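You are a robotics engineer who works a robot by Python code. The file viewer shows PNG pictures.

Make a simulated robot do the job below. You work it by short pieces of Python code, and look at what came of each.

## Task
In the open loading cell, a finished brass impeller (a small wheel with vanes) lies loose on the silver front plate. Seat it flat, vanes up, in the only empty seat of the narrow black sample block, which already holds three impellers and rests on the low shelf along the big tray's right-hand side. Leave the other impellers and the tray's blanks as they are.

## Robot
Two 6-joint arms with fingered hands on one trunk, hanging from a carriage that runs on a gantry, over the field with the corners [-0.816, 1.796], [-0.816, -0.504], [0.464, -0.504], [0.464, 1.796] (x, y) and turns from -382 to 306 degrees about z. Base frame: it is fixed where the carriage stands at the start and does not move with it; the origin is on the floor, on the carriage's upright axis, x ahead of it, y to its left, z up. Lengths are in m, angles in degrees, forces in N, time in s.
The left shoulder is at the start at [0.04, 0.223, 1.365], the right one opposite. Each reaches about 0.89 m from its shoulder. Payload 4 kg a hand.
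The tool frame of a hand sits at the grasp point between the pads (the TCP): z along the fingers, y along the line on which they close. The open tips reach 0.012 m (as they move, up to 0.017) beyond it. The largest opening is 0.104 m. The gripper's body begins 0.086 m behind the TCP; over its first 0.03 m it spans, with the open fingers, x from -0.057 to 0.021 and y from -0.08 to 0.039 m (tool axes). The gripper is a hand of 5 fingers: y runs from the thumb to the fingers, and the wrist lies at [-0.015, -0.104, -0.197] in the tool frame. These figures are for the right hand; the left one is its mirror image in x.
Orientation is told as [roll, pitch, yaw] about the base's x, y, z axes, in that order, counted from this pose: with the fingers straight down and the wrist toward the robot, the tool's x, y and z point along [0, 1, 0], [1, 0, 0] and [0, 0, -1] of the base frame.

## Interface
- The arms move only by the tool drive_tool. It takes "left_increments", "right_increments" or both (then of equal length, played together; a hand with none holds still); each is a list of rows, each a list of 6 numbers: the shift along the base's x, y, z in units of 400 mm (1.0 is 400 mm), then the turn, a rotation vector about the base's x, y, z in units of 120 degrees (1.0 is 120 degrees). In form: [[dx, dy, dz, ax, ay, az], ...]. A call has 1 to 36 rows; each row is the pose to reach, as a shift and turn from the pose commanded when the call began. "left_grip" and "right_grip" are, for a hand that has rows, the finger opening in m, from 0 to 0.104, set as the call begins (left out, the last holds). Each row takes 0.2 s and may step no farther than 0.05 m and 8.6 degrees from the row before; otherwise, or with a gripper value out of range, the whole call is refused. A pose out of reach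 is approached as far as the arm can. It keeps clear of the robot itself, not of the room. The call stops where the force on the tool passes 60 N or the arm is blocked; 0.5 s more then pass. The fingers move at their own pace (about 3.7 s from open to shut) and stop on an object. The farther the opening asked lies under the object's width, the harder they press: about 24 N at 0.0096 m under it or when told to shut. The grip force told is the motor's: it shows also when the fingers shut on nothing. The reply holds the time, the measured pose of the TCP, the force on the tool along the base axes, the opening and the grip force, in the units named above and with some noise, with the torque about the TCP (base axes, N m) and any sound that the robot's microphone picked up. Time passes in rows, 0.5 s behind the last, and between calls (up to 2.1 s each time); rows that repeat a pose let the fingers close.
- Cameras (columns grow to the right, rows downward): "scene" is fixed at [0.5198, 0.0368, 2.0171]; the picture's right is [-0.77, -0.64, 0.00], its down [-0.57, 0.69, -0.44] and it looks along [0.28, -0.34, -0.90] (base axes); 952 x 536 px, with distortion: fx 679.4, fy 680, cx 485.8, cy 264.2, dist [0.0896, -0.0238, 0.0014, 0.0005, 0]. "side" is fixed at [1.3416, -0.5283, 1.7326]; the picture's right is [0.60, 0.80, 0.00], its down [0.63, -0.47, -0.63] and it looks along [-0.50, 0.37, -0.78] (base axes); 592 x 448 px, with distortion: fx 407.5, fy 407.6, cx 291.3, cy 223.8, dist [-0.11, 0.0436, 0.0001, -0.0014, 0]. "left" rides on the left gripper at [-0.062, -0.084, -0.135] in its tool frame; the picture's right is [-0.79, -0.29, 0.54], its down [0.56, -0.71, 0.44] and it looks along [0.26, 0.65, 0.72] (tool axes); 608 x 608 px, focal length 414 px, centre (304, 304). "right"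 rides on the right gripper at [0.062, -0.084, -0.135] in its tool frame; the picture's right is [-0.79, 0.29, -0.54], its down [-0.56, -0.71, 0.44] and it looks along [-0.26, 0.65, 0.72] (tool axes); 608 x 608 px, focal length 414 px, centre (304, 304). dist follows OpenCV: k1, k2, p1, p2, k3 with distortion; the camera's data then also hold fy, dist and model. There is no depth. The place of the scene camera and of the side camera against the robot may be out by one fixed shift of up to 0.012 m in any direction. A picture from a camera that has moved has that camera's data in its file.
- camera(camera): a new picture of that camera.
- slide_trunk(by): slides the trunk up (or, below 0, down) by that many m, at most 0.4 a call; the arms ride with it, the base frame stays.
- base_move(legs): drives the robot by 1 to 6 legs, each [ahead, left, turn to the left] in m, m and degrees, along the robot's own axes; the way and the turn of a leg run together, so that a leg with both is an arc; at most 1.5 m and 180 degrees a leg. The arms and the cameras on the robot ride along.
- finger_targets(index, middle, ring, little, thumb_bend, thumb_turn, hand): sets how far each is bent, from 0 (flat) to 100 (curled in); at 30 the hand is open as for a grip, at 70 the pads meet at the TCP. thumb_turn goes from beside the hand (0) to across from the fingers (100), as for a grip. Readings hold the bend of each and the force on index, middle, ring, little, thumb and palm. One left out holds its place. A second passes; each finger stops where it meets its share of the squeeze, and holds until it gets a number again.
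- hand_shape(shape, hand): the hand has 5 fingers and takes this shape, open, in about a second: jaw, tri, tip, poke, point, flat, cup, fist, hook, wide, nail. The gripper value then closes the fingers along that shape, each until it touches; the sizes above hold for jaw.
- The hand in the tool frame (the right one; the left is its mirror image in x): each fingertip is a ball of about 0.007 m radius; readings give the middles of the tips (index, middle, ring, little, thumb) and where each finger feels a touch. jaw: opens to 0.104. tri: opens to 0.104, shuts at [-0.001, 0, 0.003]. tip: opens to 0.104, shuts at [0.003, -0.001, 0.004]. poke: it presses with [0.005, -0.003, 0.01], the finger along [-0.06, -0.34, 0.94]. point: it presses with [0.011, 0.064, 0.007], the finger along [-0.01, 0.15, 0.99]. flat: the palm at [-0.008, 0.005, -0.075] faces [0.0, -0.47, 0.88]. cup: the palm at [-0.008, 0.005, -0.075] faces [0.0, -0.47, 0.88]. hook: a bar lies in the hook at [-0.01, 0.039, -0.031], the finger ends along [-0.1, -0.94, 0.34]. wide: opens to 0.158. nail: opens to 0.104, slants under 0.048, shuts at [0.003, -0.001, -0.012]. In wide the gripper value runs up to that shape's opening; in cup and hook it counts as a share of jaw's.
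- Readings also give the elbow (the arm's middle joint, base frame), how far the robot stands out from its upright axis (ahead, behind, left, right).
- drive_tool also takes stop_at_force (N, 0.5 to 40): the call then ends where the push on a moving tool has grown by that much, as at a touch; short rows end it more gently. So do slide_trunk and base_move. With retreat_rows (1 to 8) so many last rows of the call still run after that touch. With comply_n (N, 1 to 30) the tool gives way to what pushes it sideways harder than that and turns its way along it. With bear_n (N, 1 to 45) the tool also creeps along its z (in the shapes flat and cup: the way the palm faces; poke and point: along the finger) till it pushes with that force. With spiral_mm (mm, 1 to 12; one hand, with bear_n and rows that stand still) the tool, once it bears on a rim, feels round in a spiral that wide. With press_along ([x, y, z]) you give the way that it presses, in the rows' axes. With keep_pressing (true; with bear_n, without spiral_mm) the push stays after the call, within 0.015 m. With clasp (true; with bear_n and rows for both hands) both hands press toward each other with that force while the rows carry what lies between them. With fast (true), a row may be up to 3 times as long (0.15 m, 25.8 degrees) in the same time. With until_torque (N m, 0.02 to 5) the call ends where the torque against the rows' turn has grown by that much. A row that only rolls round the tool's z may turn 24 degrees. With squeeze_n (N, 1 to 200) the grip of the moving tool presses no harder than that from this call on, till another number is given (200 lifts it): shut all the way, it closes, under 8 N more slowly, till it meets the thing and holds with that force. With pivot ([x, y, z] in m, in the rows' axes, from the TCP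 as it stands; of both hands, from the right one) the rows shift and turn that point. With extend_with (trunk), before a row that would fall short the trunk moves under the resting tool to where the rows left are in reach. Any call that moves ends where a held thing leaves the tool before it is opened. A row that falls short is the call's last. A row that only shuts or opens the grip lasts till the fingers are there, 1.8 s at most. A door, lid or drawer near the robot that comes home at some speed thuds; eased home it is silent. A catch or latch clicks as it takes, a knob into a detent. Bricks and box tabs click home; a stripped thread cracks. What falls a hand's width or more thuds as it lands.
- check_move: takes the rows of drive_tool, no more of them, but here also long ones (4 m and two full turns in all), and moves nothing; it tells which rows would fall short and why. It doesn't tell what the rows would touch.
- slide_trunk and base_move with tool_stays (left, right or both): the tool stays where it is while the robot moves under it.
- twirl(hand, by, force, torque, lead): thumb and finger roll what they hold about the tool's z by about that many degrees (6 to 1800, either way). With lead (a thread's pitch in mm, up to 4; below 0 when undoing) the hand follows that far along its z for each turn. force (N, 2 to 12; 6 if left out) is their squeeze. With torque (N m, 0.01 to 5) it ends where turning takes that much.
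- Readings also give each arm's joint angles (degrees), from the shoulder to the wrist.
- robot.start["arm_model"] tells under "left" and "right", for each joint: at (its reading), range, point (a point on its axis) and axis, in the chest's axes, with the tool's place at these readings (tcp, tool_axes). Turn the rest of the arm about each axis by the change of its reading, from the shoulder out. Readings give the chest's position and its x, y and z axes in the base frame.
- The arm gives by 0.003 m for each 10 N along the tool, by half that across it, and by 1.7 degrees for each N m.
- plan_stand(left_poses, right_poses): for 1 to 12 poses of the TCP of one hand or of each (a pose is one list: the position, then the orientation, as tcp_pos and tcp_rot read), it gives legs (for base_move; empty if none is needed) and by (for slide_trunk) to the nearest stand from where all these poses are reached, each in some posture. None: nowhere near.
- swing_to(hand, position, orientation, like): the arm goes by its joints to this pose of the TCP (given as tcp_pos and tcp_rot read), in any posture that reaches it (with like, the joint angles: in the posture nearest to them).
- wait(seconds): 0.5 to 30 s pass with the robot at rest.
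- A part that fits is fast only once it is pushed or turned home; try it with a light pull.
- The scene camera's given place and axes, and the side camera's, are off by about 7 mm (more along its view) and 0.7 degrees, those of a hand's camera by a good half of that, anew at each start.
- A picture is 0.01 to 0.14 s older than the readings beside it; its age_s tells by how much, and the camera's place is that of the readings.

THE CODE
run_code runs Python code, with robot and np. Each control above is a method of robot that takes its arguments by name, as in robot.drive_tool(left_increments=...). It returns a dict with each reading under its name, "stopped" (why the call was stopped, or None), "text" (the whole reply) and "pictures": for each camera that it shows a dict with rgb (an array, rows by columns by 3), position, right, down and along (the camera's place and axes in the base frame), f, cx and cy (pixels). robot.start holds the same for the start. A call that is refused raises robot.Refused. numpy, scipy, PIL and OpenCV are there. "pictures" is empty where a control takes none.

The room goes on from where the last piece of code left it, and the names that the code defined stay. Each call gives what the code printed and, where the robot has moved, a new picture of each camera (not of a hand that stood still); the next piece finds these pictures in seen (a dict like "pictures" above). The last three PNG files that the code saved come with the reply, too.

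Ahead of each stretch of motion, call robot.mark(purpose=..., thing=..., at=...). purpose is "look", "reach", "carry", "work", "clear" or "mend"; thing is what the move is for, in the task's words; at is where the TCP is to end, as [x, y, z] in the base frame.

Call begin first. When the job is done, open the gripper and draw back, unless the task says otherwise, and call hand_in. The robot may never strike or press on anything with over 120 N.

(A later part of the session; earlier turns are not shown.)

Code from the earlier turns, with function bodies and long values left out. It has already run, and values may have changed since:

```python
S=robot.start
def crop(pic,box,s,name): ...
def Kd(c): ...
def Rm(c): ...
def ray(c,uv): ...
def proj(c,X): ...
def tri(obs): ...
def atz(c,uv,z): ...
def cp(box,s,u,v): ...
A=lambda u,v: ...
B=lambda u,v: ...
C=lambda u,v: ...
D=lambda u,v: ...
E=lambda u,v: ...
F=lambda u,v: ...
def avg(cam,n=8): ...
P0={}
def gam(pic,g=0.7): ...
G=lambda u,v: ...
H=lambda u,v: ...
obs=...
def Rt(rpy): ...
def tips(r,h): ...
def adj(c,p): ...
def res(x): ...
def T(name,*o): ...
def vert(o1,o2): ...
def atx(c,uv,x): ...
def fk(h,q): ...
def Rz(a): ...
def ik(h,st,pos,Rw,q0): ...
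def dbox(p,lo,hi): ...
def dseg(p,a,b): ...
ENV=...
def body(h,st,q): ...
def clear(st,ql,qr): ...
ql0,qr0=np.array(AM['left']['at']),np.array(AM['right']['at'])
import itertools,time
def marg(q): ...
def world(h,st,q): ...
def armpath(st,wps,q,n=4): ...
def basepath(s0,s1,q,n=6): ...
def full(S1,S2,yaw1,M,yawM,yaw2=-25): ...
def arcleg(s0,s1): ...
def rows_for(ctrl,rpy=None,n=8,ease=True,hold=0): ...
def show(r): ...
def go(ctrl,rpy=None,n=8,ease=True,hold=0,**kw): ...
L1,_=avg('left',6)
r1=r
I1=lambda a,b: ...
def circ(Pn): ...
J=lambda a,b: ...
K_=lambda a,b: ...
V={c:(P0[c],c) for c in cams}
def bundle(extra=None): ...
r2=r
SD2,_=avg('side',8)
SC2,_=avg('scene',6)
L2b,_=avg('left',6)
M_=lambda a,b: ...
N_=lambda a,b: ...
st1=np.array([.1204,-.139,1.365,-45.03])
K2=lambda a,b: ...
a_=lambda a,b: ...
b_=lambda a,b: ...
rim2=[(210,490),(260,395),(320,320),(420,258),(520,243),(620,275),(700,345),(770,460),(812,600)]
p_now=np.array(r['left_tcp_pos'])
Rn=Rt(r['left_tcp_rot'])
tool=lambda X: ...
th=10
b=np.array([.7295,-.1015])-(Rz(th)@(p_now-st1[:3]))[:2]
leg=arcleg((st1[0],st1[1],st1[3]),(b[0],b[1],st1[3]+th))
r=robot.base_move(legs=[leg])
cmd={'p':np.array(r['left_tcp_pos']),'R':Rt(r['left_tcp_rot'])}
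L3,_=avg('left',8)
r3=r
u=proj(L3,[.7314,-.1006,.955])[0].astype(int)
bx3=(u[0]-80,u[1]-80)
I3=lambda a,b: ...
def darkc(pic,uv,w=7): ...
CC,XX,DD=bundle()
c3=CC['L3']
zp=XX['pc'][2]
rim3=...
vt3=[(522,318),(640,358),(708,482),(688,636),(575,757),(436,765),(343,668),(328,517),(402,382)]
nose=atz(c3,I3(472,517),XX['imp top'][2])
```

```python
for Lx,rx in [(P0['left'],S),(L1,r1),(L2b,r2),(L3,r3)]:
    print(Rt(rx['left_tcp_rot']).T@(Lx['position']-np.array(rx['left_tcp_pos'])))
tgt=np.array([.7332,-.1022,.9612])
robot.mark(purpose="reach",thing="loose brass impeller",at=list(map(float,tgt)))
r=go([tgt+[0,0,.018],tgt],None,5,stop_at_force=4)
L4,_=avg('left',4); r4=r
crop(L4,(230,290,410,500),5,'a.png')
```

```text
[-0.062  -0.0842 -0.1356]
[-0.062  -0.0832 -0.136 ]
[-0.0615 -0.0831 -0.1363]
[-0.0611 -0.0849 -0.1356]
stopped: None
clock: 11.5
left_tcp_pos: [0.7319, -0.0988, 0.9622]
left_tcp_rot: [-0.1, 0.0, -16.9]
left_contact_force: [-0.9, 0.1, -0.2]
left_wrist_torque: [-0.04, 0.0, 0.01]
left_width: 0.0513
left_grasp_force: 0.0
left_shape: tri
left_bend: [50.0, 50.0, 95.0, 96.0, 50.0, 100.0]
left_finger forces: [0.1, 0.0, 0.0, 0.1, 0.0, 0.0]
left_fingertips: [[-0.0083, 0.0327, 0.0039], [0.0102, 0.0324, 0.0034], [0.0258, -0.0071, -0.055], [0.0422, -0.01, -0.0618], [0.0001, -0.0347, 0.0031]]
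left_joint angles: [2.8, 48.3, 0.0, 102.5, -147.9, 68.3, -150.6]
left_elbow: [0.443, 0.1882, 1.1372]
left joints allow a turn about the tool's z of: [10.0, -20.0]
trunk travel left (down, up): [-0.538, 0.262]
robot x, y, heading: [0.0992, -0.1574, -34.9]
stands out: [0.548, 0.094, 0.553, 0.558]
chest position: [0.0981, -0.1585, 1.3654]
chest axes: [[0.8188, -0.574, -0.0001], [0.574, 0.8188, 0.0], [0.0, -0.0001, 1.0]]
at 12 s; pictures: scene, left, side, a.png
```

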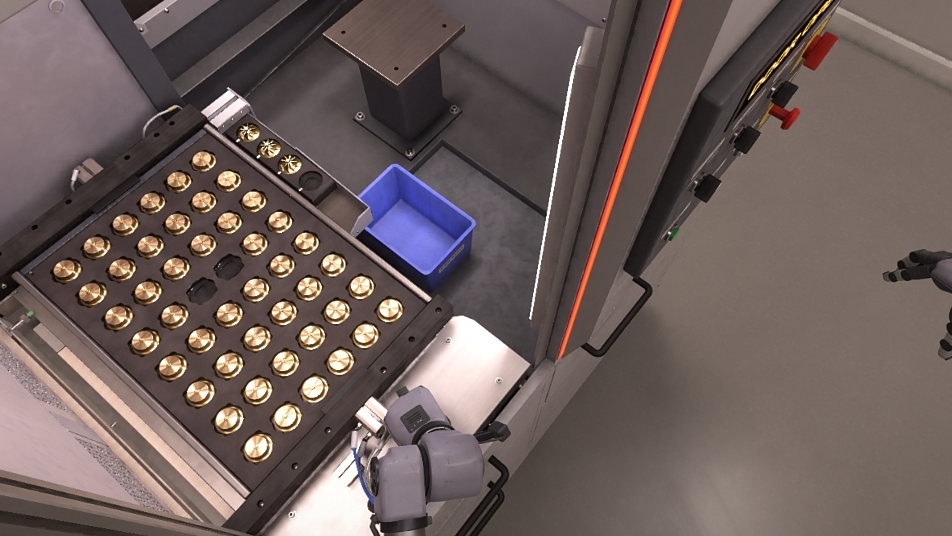

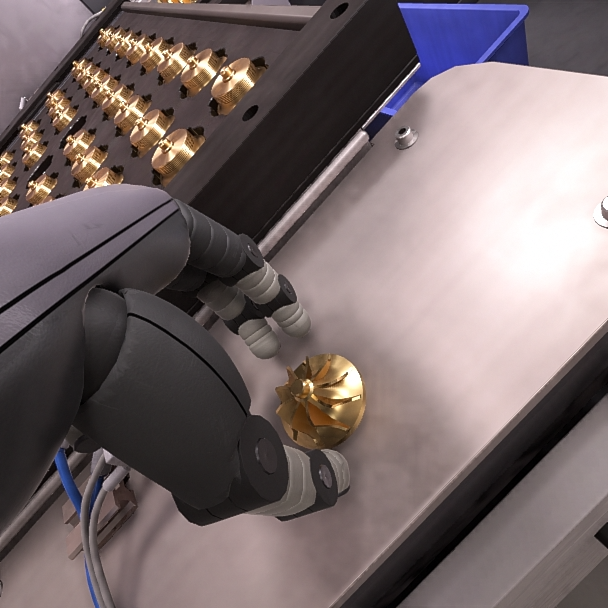

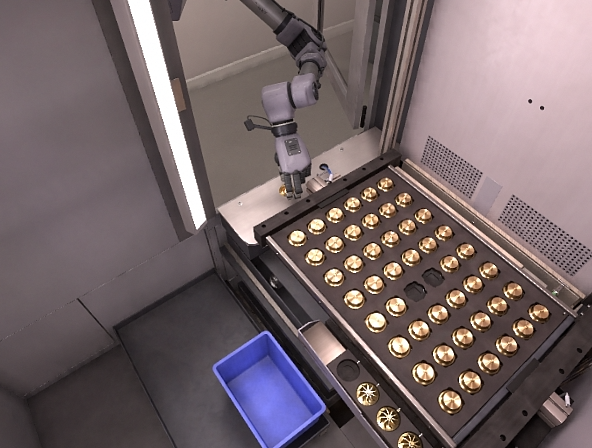

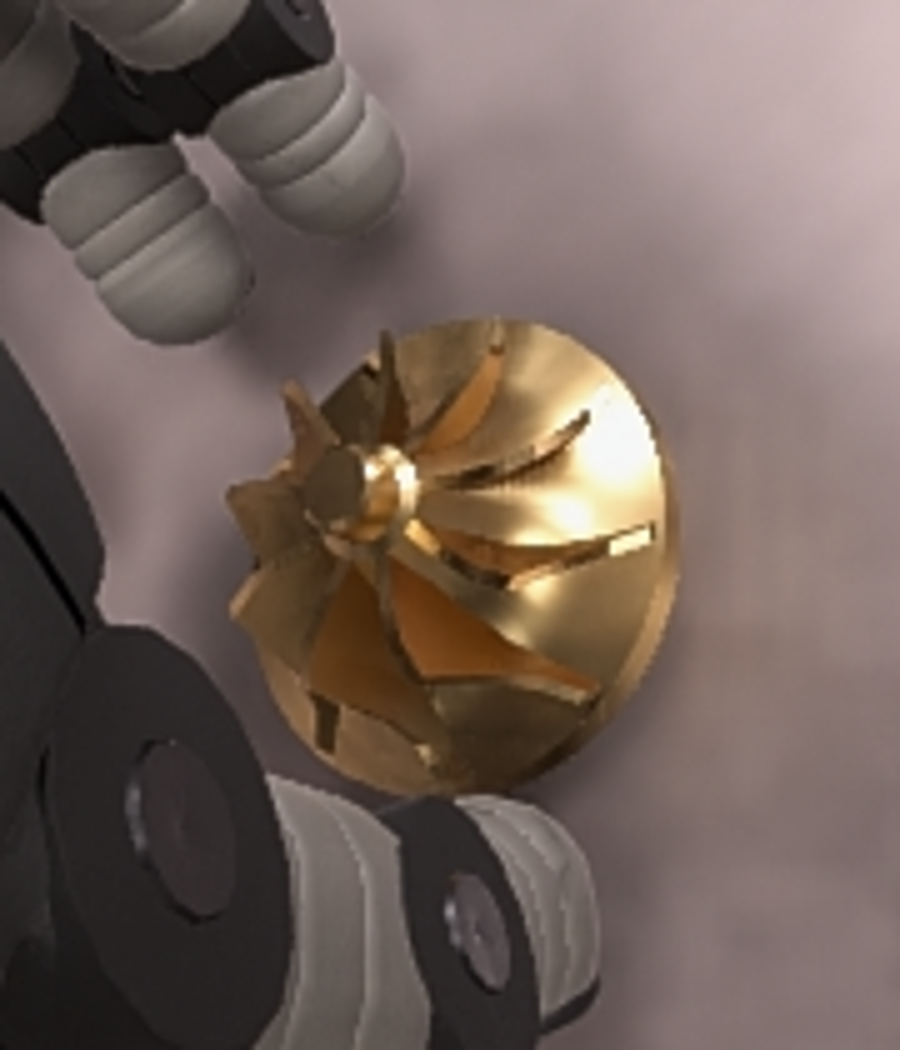

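```python
I4=lambda a,b:cp((230,290),5,a,b)
# hand camera in the tool frame
Rc=np.mean([Rm(Lx)@Rt(rx['left_tcp_rot']) for Lx,rx in [(P0['left'],S),(L1,r1),(L2b,r2),(L3,r3),(L4,r4)]],0)
camT0=dict(position=np.array([-.062,-.084,-.1355]),right=Rc[0],down=Rc[1],along=Rc[2],f=414.3,cx=304.,cy=304.)
camT=adj(camT0,DD[3])
def tcp_of(L): 
    R=Rm(L).T@Rm(camT0); return L['position']-R@camT0['position'],R
print(tcp_of(L3)[0],tcp_of(L4)[0])
c4=adj(L4,DD[3]); n4=atz(c4,I4(333,487),.9663); print(n4, tri([(c4,I4(333,487)),(c3,I3(472,517))]))
rim4=[(340,385),(420,332),(500,317),(570,337),(625,390),(660,460),(665,540),(645,620),(605,690),(560,740),(380,790),(310,750),(265,680)]
print(circ([atz(c4,I4(*p),.9505) for p in rim4]))
p4,R4=tcp_of(L4); print(R4.T@(n4-p4))
ft=np.array(r['left_fingertips']); print((proj(camT,ft)-[230,290]+.5)*5, [414*5*.007/((f-camT['position'])@camT['along']) for f in ft])
```

```text
[ 0.7294 -0.1029  0.9886] [ 0.7322 -0.1013  0.962 ]
[ 0.7324 -0.1011  0.9663] (array([ 0.7299, -0.102 ,  0.9695]), [array([-0.,  0.]), array([ 0., -0.])])
(array([ 0.7314, -0.1017,  0.0205]), np.float64(0.00014180876098379827))
[ 0.0002  0.0001 -0.0043]
[[ 358.4837  171.0946]
 [ 201.7654  278.689 ]
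 [-397.3487  550.9383]
 [-666.1558  692.3309]
 [ 525.2024  922.2818]] [np.float64(76.01163517782635), np.float64(74.36226414125149), np.float64(110.21671111096461), np.float64(112.36099097511814), np.float64(97.5997021725414)]
at 12 s; pictures: none, as the robot has not moved
```

```python
r=go([cmd['p']+[.0008,-.0003,-.0007]],None,2,hold=5,left_grip=0.0,squeeze_n=9)
L5,_=avg('left',4); r5=r
crop(L5,(230,290,410,500),5,'a.png'); print(tcp_of(L5)[0])
```

```text
stopped: None
clock: 14.3
left_tcp_pos: [0.7324, -0.1011, 0.9611]
left_tcp_rot: [0.0, -0.1, -16.8]
left_contact_force: [-0.2, 0.5, 2.0]
left_mean force: [-0.33, 0.85, 2.64]
left_wrist_torque: [0.03, -0.06, 0.03]
left_width: 0.0246
left_grasp_force: 8.3
left_shape: tri
left_bend: [61.0, 64.0, 100.0, 100.0, 59.0, 100.0]
left_finger forces: [5.2, 4.8, 0.0, 0.0, 9.0, 0.0]
left_fingertips: [[-0.0063, 0.018, 0.0043], [0.0101, 0.0162, 0.0023], [0.0275, -0.0047, -0.0641], [0.0434, -0.0075, -0.0694], [0.0002, -0.0229, 0.0032]]
left_touch: [[-0.0059, 0.014, 0.0043], [0.0055, 0.0132, 0.0099], -, -, [0.0003, -0.0161, 0.0032]]
left_joint angles: [3.0, 48.0, 0.0, 102.4, -148.2, 68.3, -150.8]
left_elbow: [0.4418, 0.1862, 1.1385]
left joints allow a turn about the tool's z of: [10.0, -20.0]
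trunk travel left (down, up): [-0.538, 0.262]
robot x, y, heading: [0.0992, -0.1574, -34.9]
stands out: [0.539, 0.094, 0.552, 0.558]
chest position: [0.0983, -0.1584, 1.3654]
chest axes: [[0.8188, -0.574, 0.0], [0.574, 0.8188, 0.0002], [-0.0001, -0.0001, 1.0]]
[ 0.7321 -0.1027  0.9617]
at 14 s; pictures: scene, left, side, a.png
```

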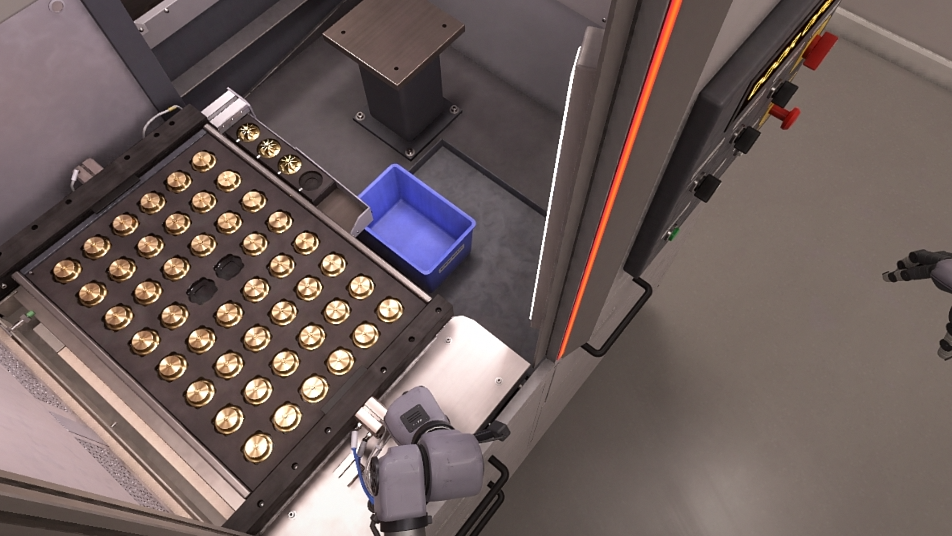

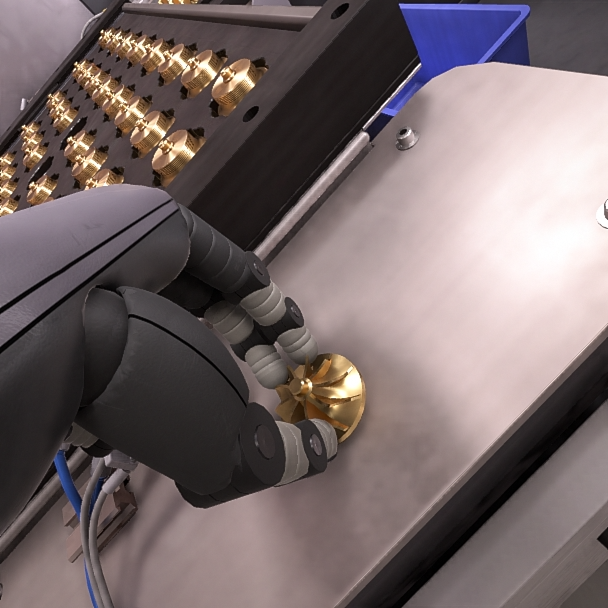

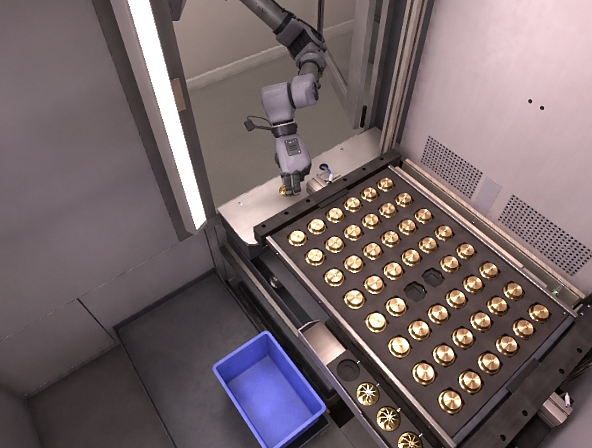

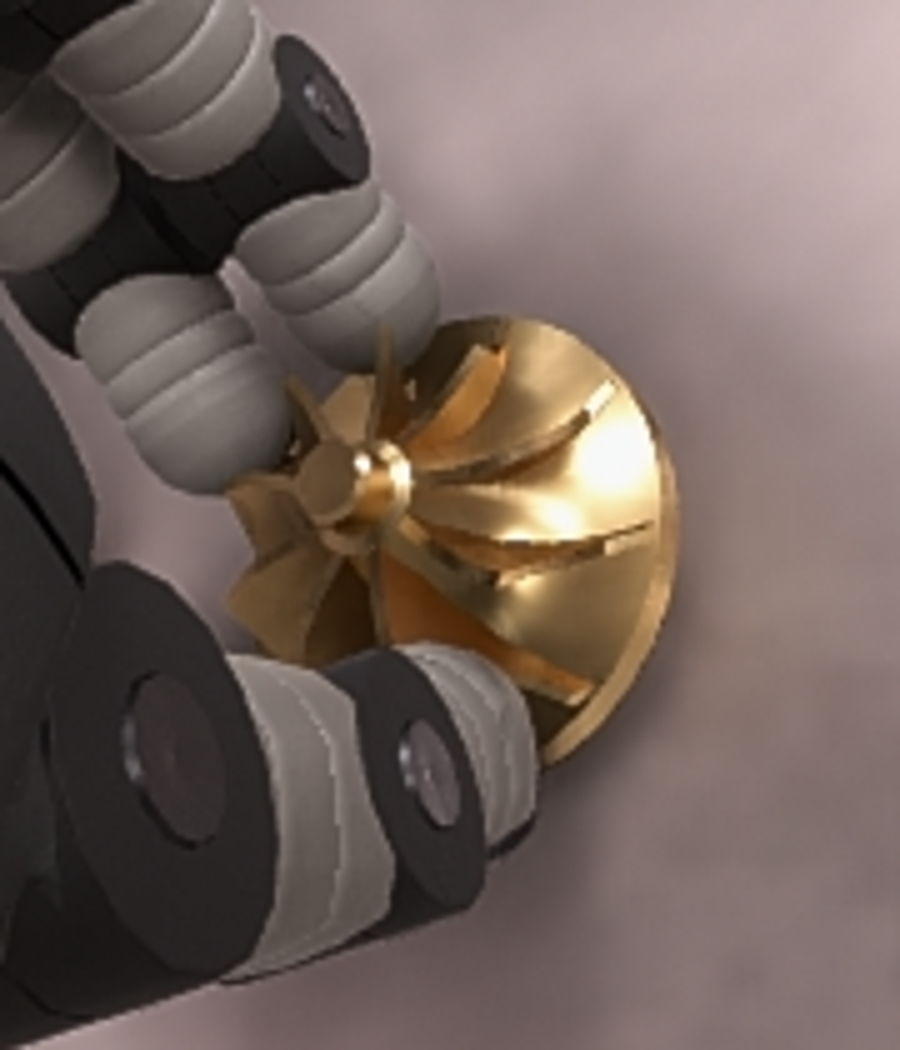

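```python
def arcpts(s0,s1,n=8):
    lg=arcleg((s0[0],s0[1],s0[3]),(s1[0],s1[1],s1[3])); o=[]
    for t in np.linspace(0,1,n+1)[1:]:
        th=lg[2]*t; d=Rz(s0[3]+th/2)[:2,:2]@np.array(lg[:2])*t*np.sinc(np.radians(th)/2/np.pi)
        o.append(np.r_[s0[:2]+d,s0[2],s0[3]+th])
    return o
stA=np.array([.0983,-.1584,1.3654,-35.03]); qA=np.array(r['left_joint angles']); pA=np.array([.7323,-.102,.9615])
place=np.array([1.194,-.2933,.981]); out=[]
for M,yM in [((.735,-.105,1.055),-17),((.78,-.11,1.055),-12),((.82,-.11,1.055),-12),((.82,-.08,1.055),-10),((.86,-.08,1.055),-8)]:
    qM,m0,c0=armpath(stA,[(pA,-17),(pA+[0,0,.07],-17),(np.array(M),yM)],qA,2); print(M,qM.round(0),m0,c0)
    for x,y,h in itertools.product([.37,.385],[-.16,-.13,-.10],[-56,-60,-64]):
        s2=np.array([x,y,1.3654,h]); c1_=min(c for s_ in arcpts(stA,s2) for c in clear(s_,qM,qr0)); p2,_=world('left',s2,qM)
        q,m,c=armpath(s2,[(p2,yM+h-stA[3]),(place+[0,0,.05],-21),(place,-21)],qM,2)
        out.append((m,min(c,c1_,c0),M,s2,p2.round(3),q.round(0)))
out.sort(key=lambda o:-min(o[0]/300,o[1][0]))
for o in out[:20]: print(o)
```

```text
(0.735, -0.105, 1.055) [  10.   55.    0.  108. -140.   79. -148.] 19 (0.031, 'lua', 'door')
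(0.78, -0.11, 1.055) [  18.   49.    0.  100. -147.   82. -152.] 17 (0.032, 'lua', 'door')
(0.82, -0.11, 1.055) [  24.   46.    0.   91. -148.   80. -158.] 14 (0.032, 'lua', 'door')
(0.82, -0.08, 1.055) [  21.   51.    0.   91. -144.   78. -155.] 17 (0.032, 'lua', 'door')
(0.86, -0.08, 1.055) [  28.   47.    0.   82. -149.   77. -160.] 12 (0.032, 'lua', 'door')
(11, (0.032, 'lua', 'door'), (0.78, -0.11, 1.055), array([  0.37  ,  -0.16  ,   1.3654, -60.    ]), array([ 1.008, -0.404,  1.055]), array([  20.,   55.,    0.,   62., -141.,   58., -161.]))
(16, (0.032, 'lua', 'door'), (0.78, -0.11, 1.055), array([  0.37  ,  -0.16  ,   1.3654, -64.    ]), array([ 0.99 , -0.448,  1.055]), array([  11.,   63.,    0.,   63., -133.,   54., -156.]))
(10, (0.032, 'lua', 'door'), (0.78, -0.11, 1.055), array([  0.37  ,  -0.13  ,   1.3654, -60.    ]), array([ 1.008, -0.374,  1.055]), array([  26.,   51.,    0.,   59., -146.,   59., -162.]))
(15, (0.032, 'lua', 'door'), (0.78, -0.11, 1.055), array([  0.37  ,  -0.13  ,   1.3654, -64.    ]), array([ 0.99 , -0.418,  1.055]), array([  18.,   58.,    0.,   61., -139.,   57., -157.]))
(13, (0.032, 'lua', 'door'), (0.78, -0.11, 1.055), array([  0.37  ,  -0.1   ,   1.3654, -64.    ]), array([ 0.99 , -0.388,  1.055]), array([  24.,   54.,    0.,   59., -145.,   59., -159.]))
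(11, (0.032, 'lua', 'door'), (0.82, -0.11, 1.055), array([  0.37  ,  -0.16  ,   1.3654, -60.    ]), array([ 1.045, -0.421,  1.055]), array([  20.,   55.,    0.,   62., -141.,   58., -161.]))
(16, (0.032, 'lua', 'door'), (0.82, -0.11, 1.055), array([  0.37  ,  -0.16  ,   1.3654, -64.    ]), array([ 1.025, -0.467,  1.055]), array([  11.,   63.,    0.,   63., -133.,   54., -156.]))
(10, (0.032, 'lua', 'door'), (0.82, -0.11, 1.055), array([  0.37  ,  -0.13  ,   1.3654, -60.    ]), array([ 1.045, -0.391,  1.055]), array([  26.,   51.,    0.,   59., -146.,   59., -162.]))
(15, (0.032, 'lua', 'door'), (0.82, -0.11, 1.055), array([  0.37  ,  -0.13  ,   1.3654, -64.    ]), array([ 1.025, -0.437,  1.055]), array([  18.,   58.,    0.,   61., -139.,   57., -157.]))
(13, (0.032, 'lua', 'door'), (0.82, -0.11, 1.055), array([  0.37  ,  -0.1   ,   1.3654, -64.    ]), array([ 1.025, -0.407,  1.055]), array([  24.,   54.,    0.,   59., -145.,   59., -159.]))
(11, (0.032, 'lua', 'door'), (0.82, -0.08, 1.055), array([  0.37  ,  -0.16  ,   1.3654, -60.    ]), array([ 1.057, -0.394,  1.055]), array([  20.,   55.,    0.,   62., -141.,   58., -161.]))
(16, (0.032, 'lua', 'door'), (0.82, -0.08, 1.055), array([  0.37  ,  -0.16  ,   1.3654, -64.    ]), array([ 1.039, -0.441,  1.055]), array([  11.,   63.,    0.,   63., -133.,   54., -156.]))
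(10, (0.032, 'lua', 'door'), (0.82, -0.08, 1.055), array([  0.37  ,  -0.13  ,   1.3654, -60.    ]), array([ 1.057, -0.364,  1.055]), array([  26.,   51.,    0.,   59., -146.,   59., -162.]))
(15, (0.032, 'lua', 'door'), (0.82, -0.08, 1.055), array([  0.37  ,  -0.13  ,   1.3654, -64.    ]), array([ 1.039, -0.411,  1.055]), array([  18.,   58.,    0.,   61., -139.,   57., -157.]))
(13, (0.032, 'lua', 'door'), (0.82, -0.08, 1.055), array([  0.37  ,  -0.1   ,   1.3654, -64.    ]), array([ 1.039, -0.381,  1.055]), array([  24.,   54.,    0.,   59., -145.,   59., -159.]))
(11, (0.032, 'lua', 'door'), (0.86, -0.08, 1.055), array([  0.37  ,  -0.16  ,   1.3654, -60.    ]), array([ 1.094, -0.41 ,  1.055]), array([  20.,   55.,    0.,   62., -141.,   58., -161.]))
(16, (0.032, 'lua', 'door'), (0.86, -0.08, 1.055), array([  0.37  ,  -0.16  ,   1.3654, -64.    ]), array([ 1.074, -0.46 ,  1.055]), array([  11.,   63.,    0.,   63., -133.,   54., -156.]))
(10, (0.032, 'lua', 'door'), (0.86, -0.08, 1.055), array([  0.37  ,  -0.13  ,   1.3654, -60.    ]), array([ 1.094, -0.38 ,  1.055]), array([  26.,   51.,    0.,   59., -146.,   59., -162.]))
(15, (0.032, 'lua', 'door'), (0.86, -0.08, 1.055), array([  0.37  ,  -0.13  ,   1.3654, -64.    ]), array([ 1.074, -0.43 ,  1.055]), array([  18.,   58.,    0.,   61., -139.,   57., -157.]))
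(13, (0.032, 'lua', 'door'), (0.86, -0.08, 1.055), array([  0.37  ,  -0.1   ,   1.3654, -64.    ]), array([ 1.074, -0.4  ,  1.055]), array([  24.,   54.,    0.,   59., -145.,   59., -159.]))
at 14 s; pictures: none, as the robot has not moved
```

```python
ENV['cab']=lambda p:dbox(p,[.625,-1.5,0],[.82,.6,.95]); out=[]
for M,yM in [((.79,-.11,1.06),-12),((.82,-.11,1.06),-10),((.85,-.11,1.06),-10)]:
    qM,m0,c0=armpath(stA,[(pA,-17),(pA+[0,0,.07],-17),(np.array(M),yM)],qA,2); print(M,qM.round(0),m0,c0)
    for x,y,h in itertools.product([.39,.41],[-.12,-.10,-.08],[-54,-57,-60]):
        s2=np.array([x,y,1.3654,h]); c1_=min(c for s_ in arcpts(stA,s2,12) for c in clear(s_,qM,qr0)); p2,_=world('left',s2,qM)
        q,m,c=armpath(s2,[(p2,yM+h-stA[3]),(place+[0,0,.05],-21),(place,-21)],qM,2)
        if p2[1]>-.36: out.append((m,c1_,c,M,s2,p2.round(3),q.round(0)))
out.sort(key=lambda o:-min(o[0]/300,o[1][0],o[2][0]))
for o in out[:20]: print(o)
```

```text
(0.79, -0.11, 1.06) [  20.   48.    0.   98. -147.   82. -153.] 17 (0.032, 'lua', 'door')
(0.82, -0.11, 1.06) [  25.   45.    0.   91. -150.   82. -156.] 14 (0.032, 'lua', 'door')
(0.85, -0.11, 1.06) [  29.   43.    0.   84. -151.   80. -161.] 11 (0.032, 'lua', 'door')
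(11, (0.048, 'lua', 'postL'), (0.049, 'trunk', 'cab'), (0.82, -0.11, 1.06), array([  0.39  ,  -0.12  ,   1.3654, -57.    ]), array([ 1.077, -0.345,  1.06 ]), array([  29.,   45.,    0.,   63., -152.,   63., -161.]))
(11, (0.049, 'trunk', 'cab'), (0.049, 'trunk', 'cab'), (0.85, -0.11, 1.06), array([  0.39  ,  -0.12  ,   1.3654, -57.    ]), array([ 1.105, -0.356,  1.06 ]), array([  29.,   45.,    0.,   63., -152.,   63., -161.]))
(10, (0.036, 'lua', 'postL'), (0.05, 'trunk', 'cab'), (0.82, -0.11, 1.06), array([  0.39  ,  -0.08  ,   1.3654, -60.    ]), array([ 1.065, -0.341,  1.06 ]), array([  31.,   45.,    0.,   61., -154.,   63., -159.]))
(10, (0.05, 'trunk', 'cab'), (0.05, 'trunk', 'cab'), (0.85, -0.11, 1.06), array([  0.39  ,  -0.08  ,   1.3654, -60.    ]), array([ 1.092, -0.353,  1.06 ]), array([  31.,   45.,    0.,   61., -154.,   63., -159.]))
(9, (0.036, 'lua', 'postL'), (0.049, 'trunk', 'cab'), (0.82, -0.11, 1.06), array([  0.39  ,  -0.1   ,   1.3654, -57.    ]), array([ 1.077, -0.325,  1.06 ]), array([  32.,   43.,    0.,   61., -155.,   63., -162.]))
(10, (0.03, 'trunk', 'cab'), (0.03, 'trunk', 'cab'), (0.82, -0.11, 1.06), array([  0.41  ,  -0.08  ,   1.3654, -60.    ]), array([ 1.085, -0.341,  1.06 ]), array([  27.,   46.,    0.,   67., -154.,   66., -156.]))
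(9, (0.049, 'trunk', 'cab'), (0.049, 'trunk', 'cab'), (0.85, -0.11, 1.06), array([  0.39  ,  -0.1   ,   1.3654, -57.    ]), array([ 1.105, -0.336,  1.06 ]), array([  32.,   43.,    0.,   61., -155.,   63., -162.]))
(10, (0.03, 'trunk', 'cab'), (0.03, 'trunk', 'cab'), (0.85, -0.11, 1.06), array([  0.41  ,  -0.08  ,   1.3654, -60.    ]), array([ 1.112, -0.353,  1.06 ]), array([  27.,   46.,    0.,   67., -154.,   66., -156.]))
(12, (0.029, 'trunk', 'cab'), (0.029, 'trunk', 'cab'), (0.82, -0.11, 1.06), array([  0.41  ,  -0.12  ,   1.3654, -57.    ]), array([ 1.097, -0.345,  1.06 ]), array([  25.,   46.,    0.,   69., -152.,   65., -157.]))
(9, (0.029, 'trunk', 'cab'), (0.029, 'trunk', 'cab'), (0.82, -0.11, 1.06), array([  0.41  ,  -0.1   ,   1.3654, -57.    ]), array([ 1.097, -0.325,  1.06 ]), array([  28.,   43.,    0.,   67., -155.,   66., -158.]))
(12, (0.029, 'trunk', 'cab'), (0.029, 'trunk', 'cab'), (0.85, -0.11, 1.06), array([  0.41  ,  -0.12  ,   1.3654, -57.    ]), array([ 1.125, -0.356,  1.06 ]), array([  25.,   46.,    0.,   69., -152.,   65., -157.]))
(9, (0.029, 'trunk', 'cab'), (0.029, 'trunk', 'cab'), (0.85, -0.11, 1.06), array([  0.41  ,  -0.1   ,   1.3654, -57.    ]), array([ 1.125, -0.336,  1.06 ]), array([  28.,   43.,    0.,   67., -155.,   66., -158.]))
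(11, (0.028, 'lua', 'postL'), (0.049, 'trunk', 'cab'), (0.79, -0.11, 1.06), array([  0.39  ,  -0.12  ,   1.3654, -57.    ]), array([ 1.05 , -0.334,  1.06 ]), array([  29.,   45.,    0.,   63., -152.,   63., -161.]))
(13, (0.027, 'lua', 'postL'), (0.05, 'trunk', 'cab'), (0.79, -0.11, 1.06), array([  0.39  ,  -0.1   ,   1.3654, -60.    ]), array([ 1.037, -0.348,  1.06 ]), array([  27.,   48.,    0.,   63., -151.,   63., -159.]))
(8, (0.037, 'lua', 'postL'), (0.047, 'trunk', 'cab'), (0.82, -0.11, 1.06), array([  0.39  ,  -0.12  ,   1.3654, -54.    ]), array([ 1.088, -0.309,  1.06 ]), array([  33.,   40.,    0.,   61., -156.,   64., -164.]))
(8, (0.027, 'trunk', 'cab'), (0.027, 'trunk', 'cab'), (0.82, -0.11, 1.06), array([  0.41  ,  -0.12  ,   1.3654, -54.    ]), array([ 1.108, -0.309,  1.06 ]), array([  30.,   41.,    0.,   67., -156.,   66., -161.]))
(8, (0.047, 'trunk', 'cab'), (0.047, 'trunk', 'cab'), (0.85, -0.11, 1.06), array([  0.39  ,  -0.12  ,   1.3654, -54.    ]), array([ 1.117, -0.319,  1.06 ]), array([  33.,   40.,    0.,   61., -156.,   64., -164.]))
(8, (0.027, 'trunk', 'cab'), (0.027, 'trunk', 'cab'), (0.85, -0.11, 1.06), array([  0.41  ,  -0.12  ,   1.3654, -54.    ]), array([ 1.137, -0.319,  1.06 ]), array([  30.,   41.,    0.,   67., -156.,   66., -161.]))
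(12, (0.023, 'lua', 'postL'), (0.029, 'trunk', 'cab'), (0.79, -0.11, 1.06), array([  0.41  ,  -0.12  ,   1.3654, -57.    ]), array([ 1.07 , -0.334,  1.06 ]), array([  25.,   46.,    0.,   69., -152.,   65., -157.]))
(13, (0.022, 'lua', 'postL'), (0.03, 'trunk', 'cab'), (0.79, -0.11, 1.06), array([  0.41  ,  -0.1   ,   1.3654, -60.    ]), array([ 1.057, -0.348,  1.06 ]), array([  24.,   49.,    0.,   69., -151.,   65., -155.]))
at 14 s; pictures: none, as the robot has not moved
```

```python
robot.mark(purpose="carry",thing="brass impeller",at=[0.82,-0.105,1.06])
p=cmd['p']
r=go([p+[0,0,.045],(p[0],p[1],1.07),(.82,-.105,1.06)],[0,0,-13],9)
L6,_=avg('left',4); r6=r
crop(L6,(230,290,410,500),5,'a.png'); print(tcp_of(L6)[0])
```

```text
stopped: None
clock: 16.6
left_tcp_pos: [0.8186, -0.1033, 1.0592]
left_tcp_rot: [0.1, 0.2, -13.0]
left_contact_force: [-0.3, 0.0, -0.1]
left_wrist_torque: [0.0, 0.0, 0.04]
left_width: 0.0237
left_grasp_force: 9.2
left_shape: tri
left_bend: [61.0, 64.0, 100.0, 100.0, 59.0, 100.0]
left_finger forces: [6.0, 2.5, 0.0, 0.1, 8.1, 0.0]
left_fingertips: [[-0.0071, 0.0193, 0.0034], [0.0101, 0.0162, 0.0023], [0.0275, -0.0047, -0.0641], [0.0434, -0.0075, -0.0694], [0.0001, -0.0213, 0.002]]
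left_touch: [[-0.0057, 0.0137, 0.0037], [0.0055, 0.0117, 0.006], -, -, [-0.0004, -0.0158, 0.0036]]
left_joint angles: [23.7, 47.2, 0.0, 91.0, -146.2, 80.1, -159.0]
left_elbow: [0.5044, 0.1385, 1.162]
left joints allow a turn about the tool's z of: [10.0, -20.0]
trunk travel left (down, up): [-0.538, 0.262]
robot x, y, heading: [0.0992, -0.1574, -34.9]
stands out: [0.609, 0.094, 0.56, 0.558]
chest position: [0.0981, -0.1585, 1.3654]
chest axes: [[0.8189, -0.574, -0.0001], [0.574, 0.8189, 0.0], [0.0001, 0.0, 1.0]]
[ 0.8192 -0.104   1.0611]
at 17 s; pictures: scene, left, side, a.png
```

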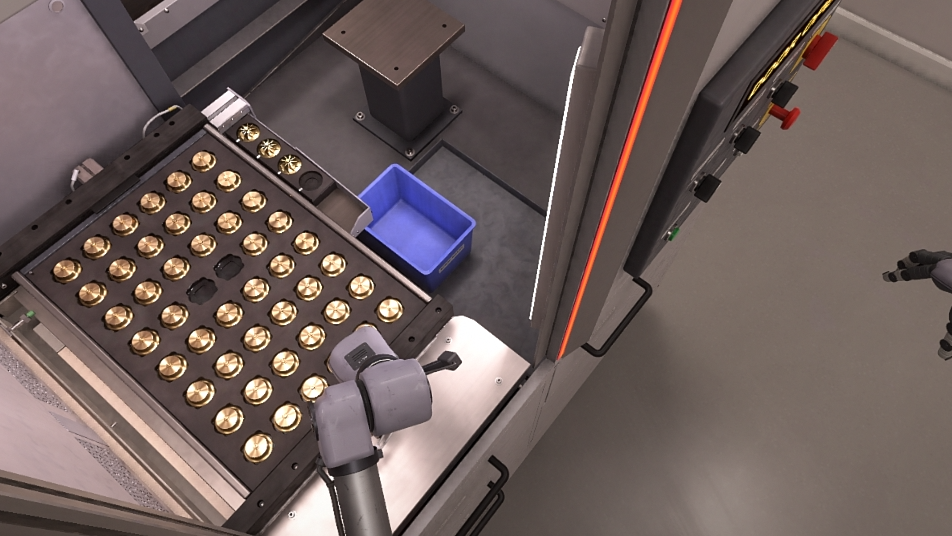

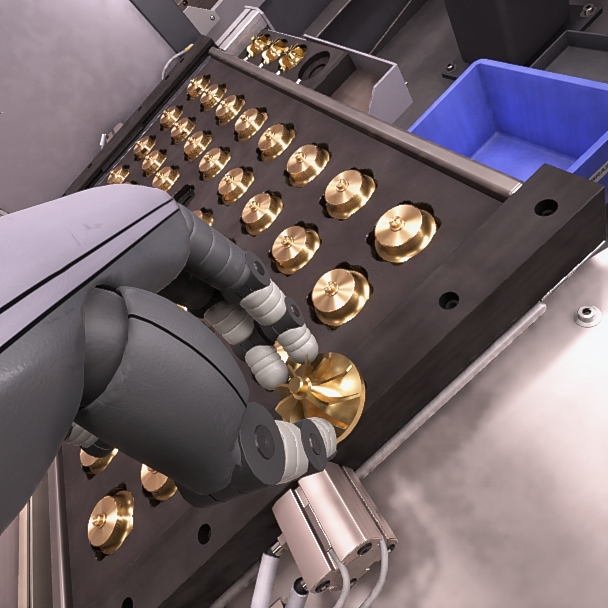

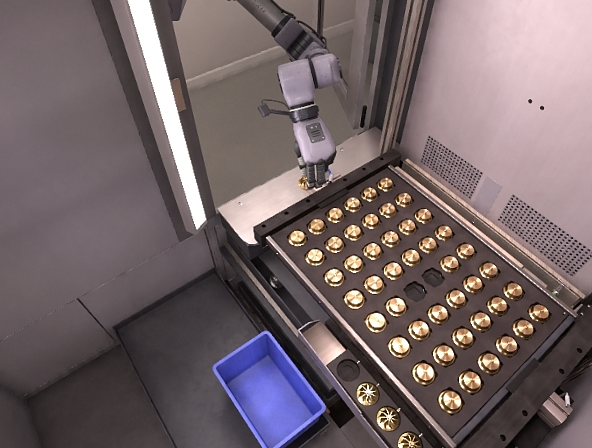

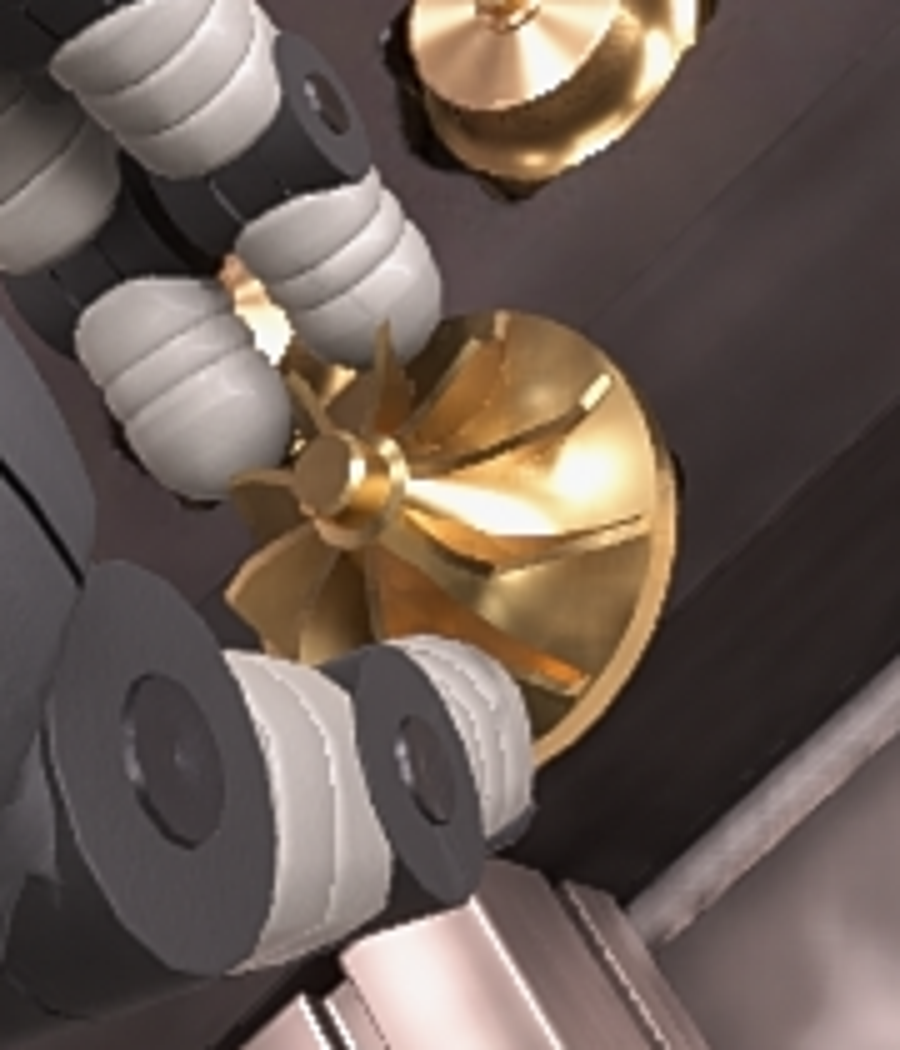

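```python
s2=np.array([.39,-.112,1.3654,-57.]); qM=np.array(r['left_joint angles'])
print(min(c for s_ in arcpts(stA,s2,16) for c in clear(s_,qM,qr0)))
p2,_=world('left',s2,qM); leg=arcleg((stA[0],stA[1],stA[3]),(s2[0],s2[1],s2[3])); print(leg,p2)
robot.mark(purpose="carry",thing="brass impeller",at=[round(float(v),3) for v in p2])
r=robot.base_move(legs=[leg]); show(r); print(r['right_tcp_pos'],r['right_contact_force'])
L7,_=avg('left',8); r7=r
cmd={'p':tcp_of(L7)[0],'R':Rt(r['left_tcp_rot'])}; print(cmd['p'])
crop(L7,(230,290,410,500),5,'a.png')
u=proj(adj(L7,DD[3]),XX['seat'])[0].astype(int); bx7=(u[0]-110,u[1]-110); print(bx7)
crop(gam(L7),(bx7[0],bx7[1],bx7[0]+200,bx7[1]+200),6,'b.png')
```

```text
(0.033, 'lua', 'postL')
[0.1702320926507523, 0.2435974998636898, -21.97] [ 1.0786 -0.3311  1.0612]
stopped: None
clock: 18.8
left_tcp_pos: [1.0773, -0.3301, 1.0596]
left_tcp_rot: [0.2, 0.1, -34.9]
left_contact_force: [-0.3, -0.9, -1.1]
left_wrist_torque: [-0.04, 0.0, 0.01]
left_width: 0.0246
left_grasp_force: 9.1
left_shape: tri
left_bend: [61.0, 64.0, 100.0, 100.0, 59.0, 100.0]
left_finger forces: [6.1, 2.4, 0.1, 0.0, 7.8, 0.0]
left_fingertips: [[-0.0071, 0.0193, 0.0034], [0.0101, 0.0162, 0.0023], [0.0264, -0.004, -0.0653], [0.0429, -0.0069, -0.0702], [0.0008, -0.0207, 0.0034]]
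left_touch: [[-0.0061, 0.0138, 0.0034], [0.0067, 0.0122, 0.0061], -, -, [0.0001, -0.0162, 0.0027]]
left_joint angles: [23.5, 47.3, 0.0, 91.2, -146.3, 80.0, -158.9]
left_elbow: [0.8771, 0.0105, 1.1619]
trunk travel left (down, up): [-0.538, 0.262]
robot x, y, heading: [0.3897, -0.1139, -57.0]
stands out: [0.609, 0.094, 0.56, 0.558]
chest position: [0.3888, -0.1119, 1.3644]
chest axes: [[0.5449, -0.8385, 0.0], [0.8385, 0.5449, 0.0001], [-0.0001, 0.0, 1.0]]
[0.3905, -0.6114, 1.1425] [0.4, -0.4, 0.9]
[ 1.077  -0.3307  1.0611]
(np.int64(125), np.int64(296))
at 19 s; pictures: scene, right, left, side, a.png, b.png
```

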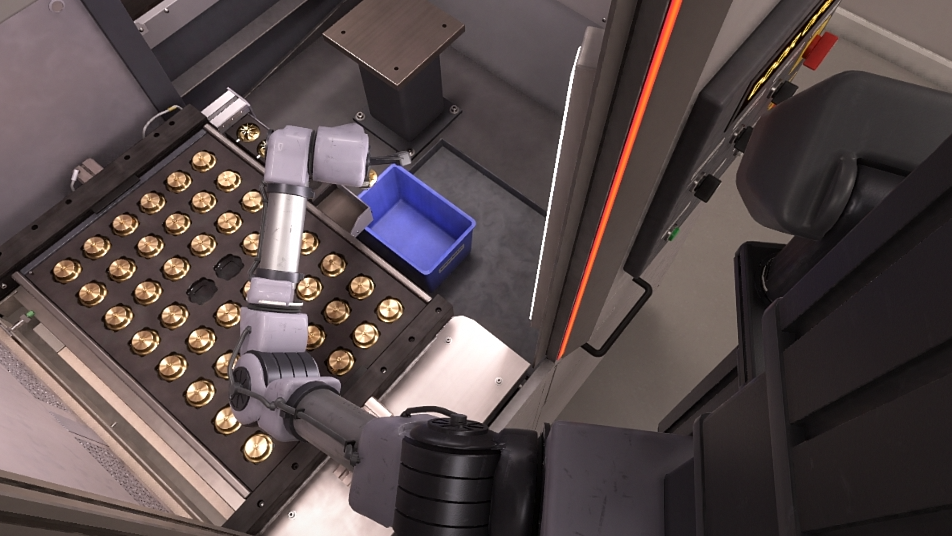

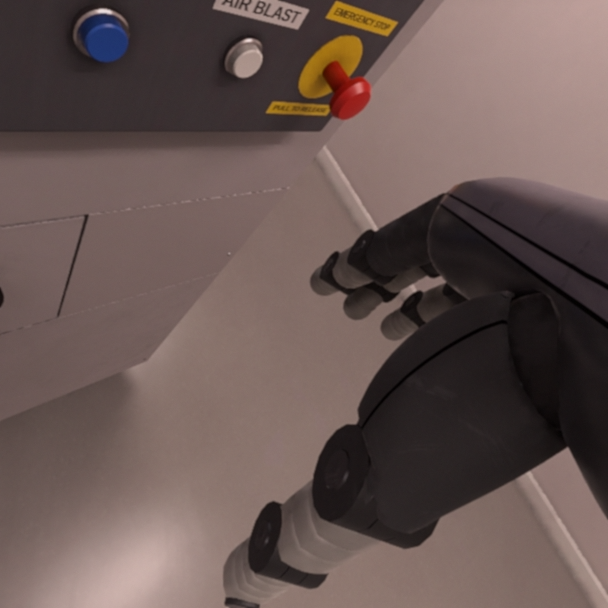

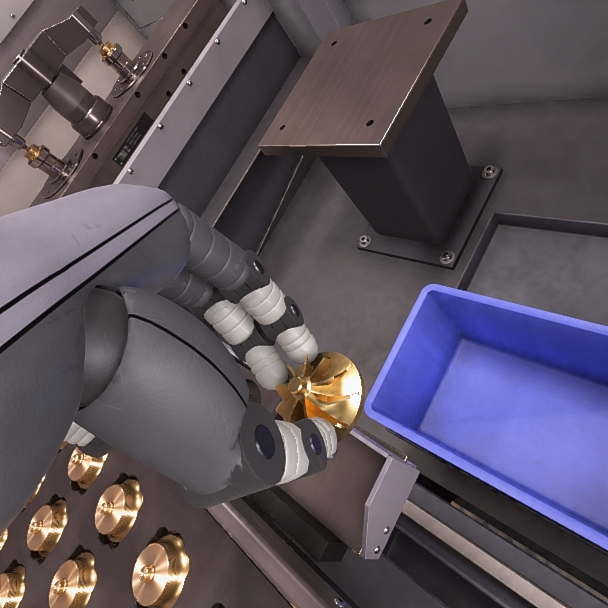

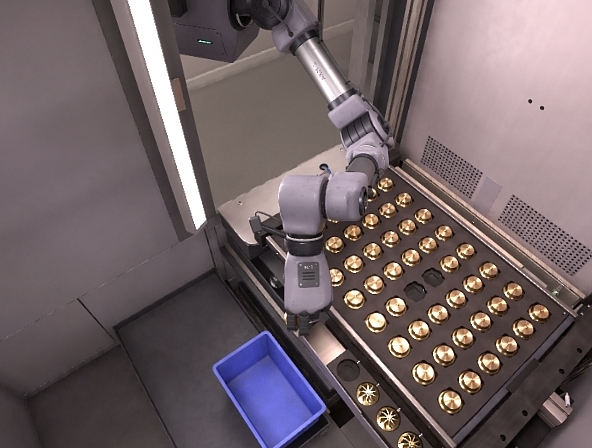

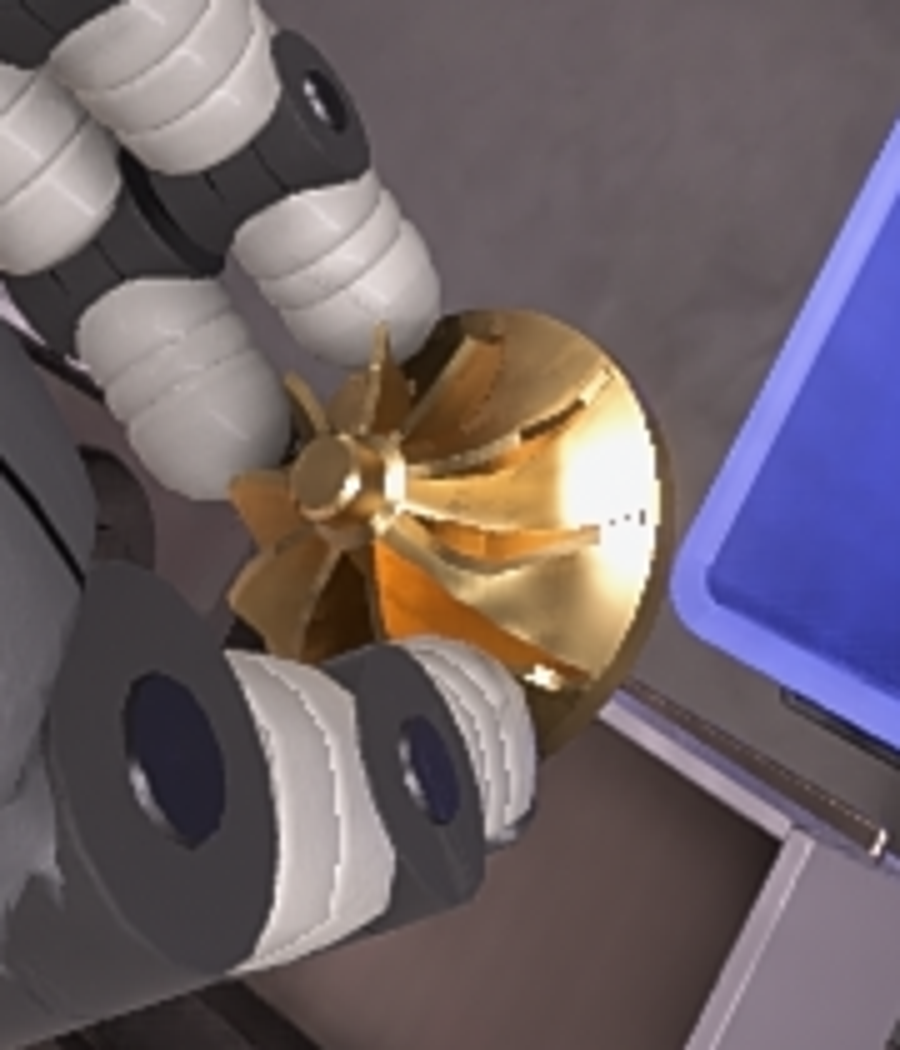

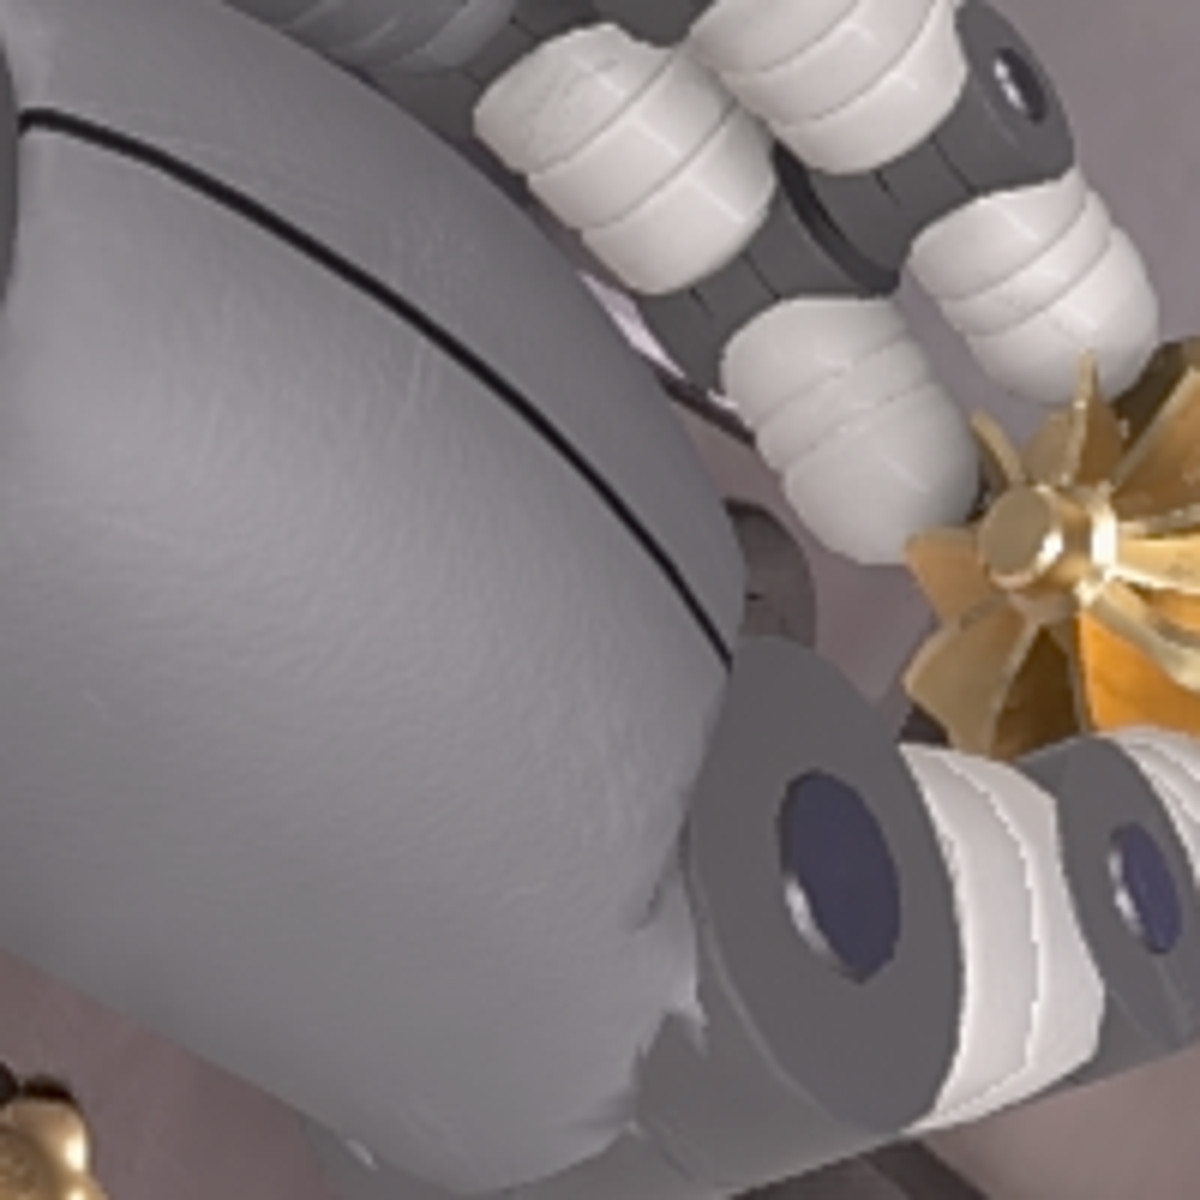

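```python
ctrl=[(1.165,-.297,1.062),(1.1935,-.293,1.036)]
print(robot.check_move(left_increments=rows_for(ctrl,[0,0,-21],6))['text'])
robot.mark(purpose="carry",thing="brass impeller",at=[1.194,-0.293,0.981])
r=go(ctrl,[0,0,-21],6)
L8,_=avg('left',10); r8=r; print(tcp_of(L8)[0])
SD8,_=avg('side',8)
bx8=(260,330); crop(gam(L8),(260,330,440,510),7,'a.png'); crop(SD8,(300,310,410,420),9,'b.png')
```

```text
every row is in reach
left fingertips at the last pose, as now bent (base frame): [[1.209, -0.306, 1.031], [1.212, -0.289, 1.032], [1.199, -0.266, 1.1], [1.202, -0.25, 1.106], [1.174, -0.285, 1.032]]
stopped: None
clock: 20.4
left_tcp_pos: [1.1931, -0.2928, 1.035]
left_tcp_rot: [0.1, 0.1, -21.2]
left_contact_force: [0.6, 0.4, -1.3]
left_wrist_torque: [-0.03, 0.0, 0.0]
left_width: 0.024
left_grasp_force: 9.2
left_shape: tri
left_bend: [61.0, 64.0, 100.0, 100.0, 59.0, 100.0]
left_finger forces: [6.2, 2.0, 0.0, 0.0, 7.4, 0.1]
left_fingertips: [[-0.0071, 0.0193, 0.0034], [0.0101, 0.0157, 0.0042], [0.0264, -0.004, -0.0653], [0.0429, -0.0069, -0.0702], [0.0008, -0.0207, 0.0034]]
left_touch: [[-0.0059, 0.0135, 0.0044], [0.0062, 0.0121, 0.0058], -, -, [0.0, -0.0151, 0.0031]]
left_joint angles: [32.4, 47.3, 0.0, 66.8, -151.4, 70.4, -161.4]
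left_elbow: [0.8907, -0.0107, 1.1856]
left joints allow a turn about the tool's z of: [10.0, -10.0]
trunk travel left (down, up): [-0.538, 0.262]
robot x, y, heading: [0.3902, -0.1139, -57.0]
stands out: [0.637, 0.094, 0.641, 0.558]
chest position: [0.3892, -0.112, 1.3644]
chest axes: [[0.5447, -0.8386, 0.0001], [0.8386, 0.5447, -0.0001], [0.0, 0.0001, 1.0]]
[ 1.194  -0.2926  1.0358]
at 20 s; pictures: scene, left, side, a.png, b.png
```

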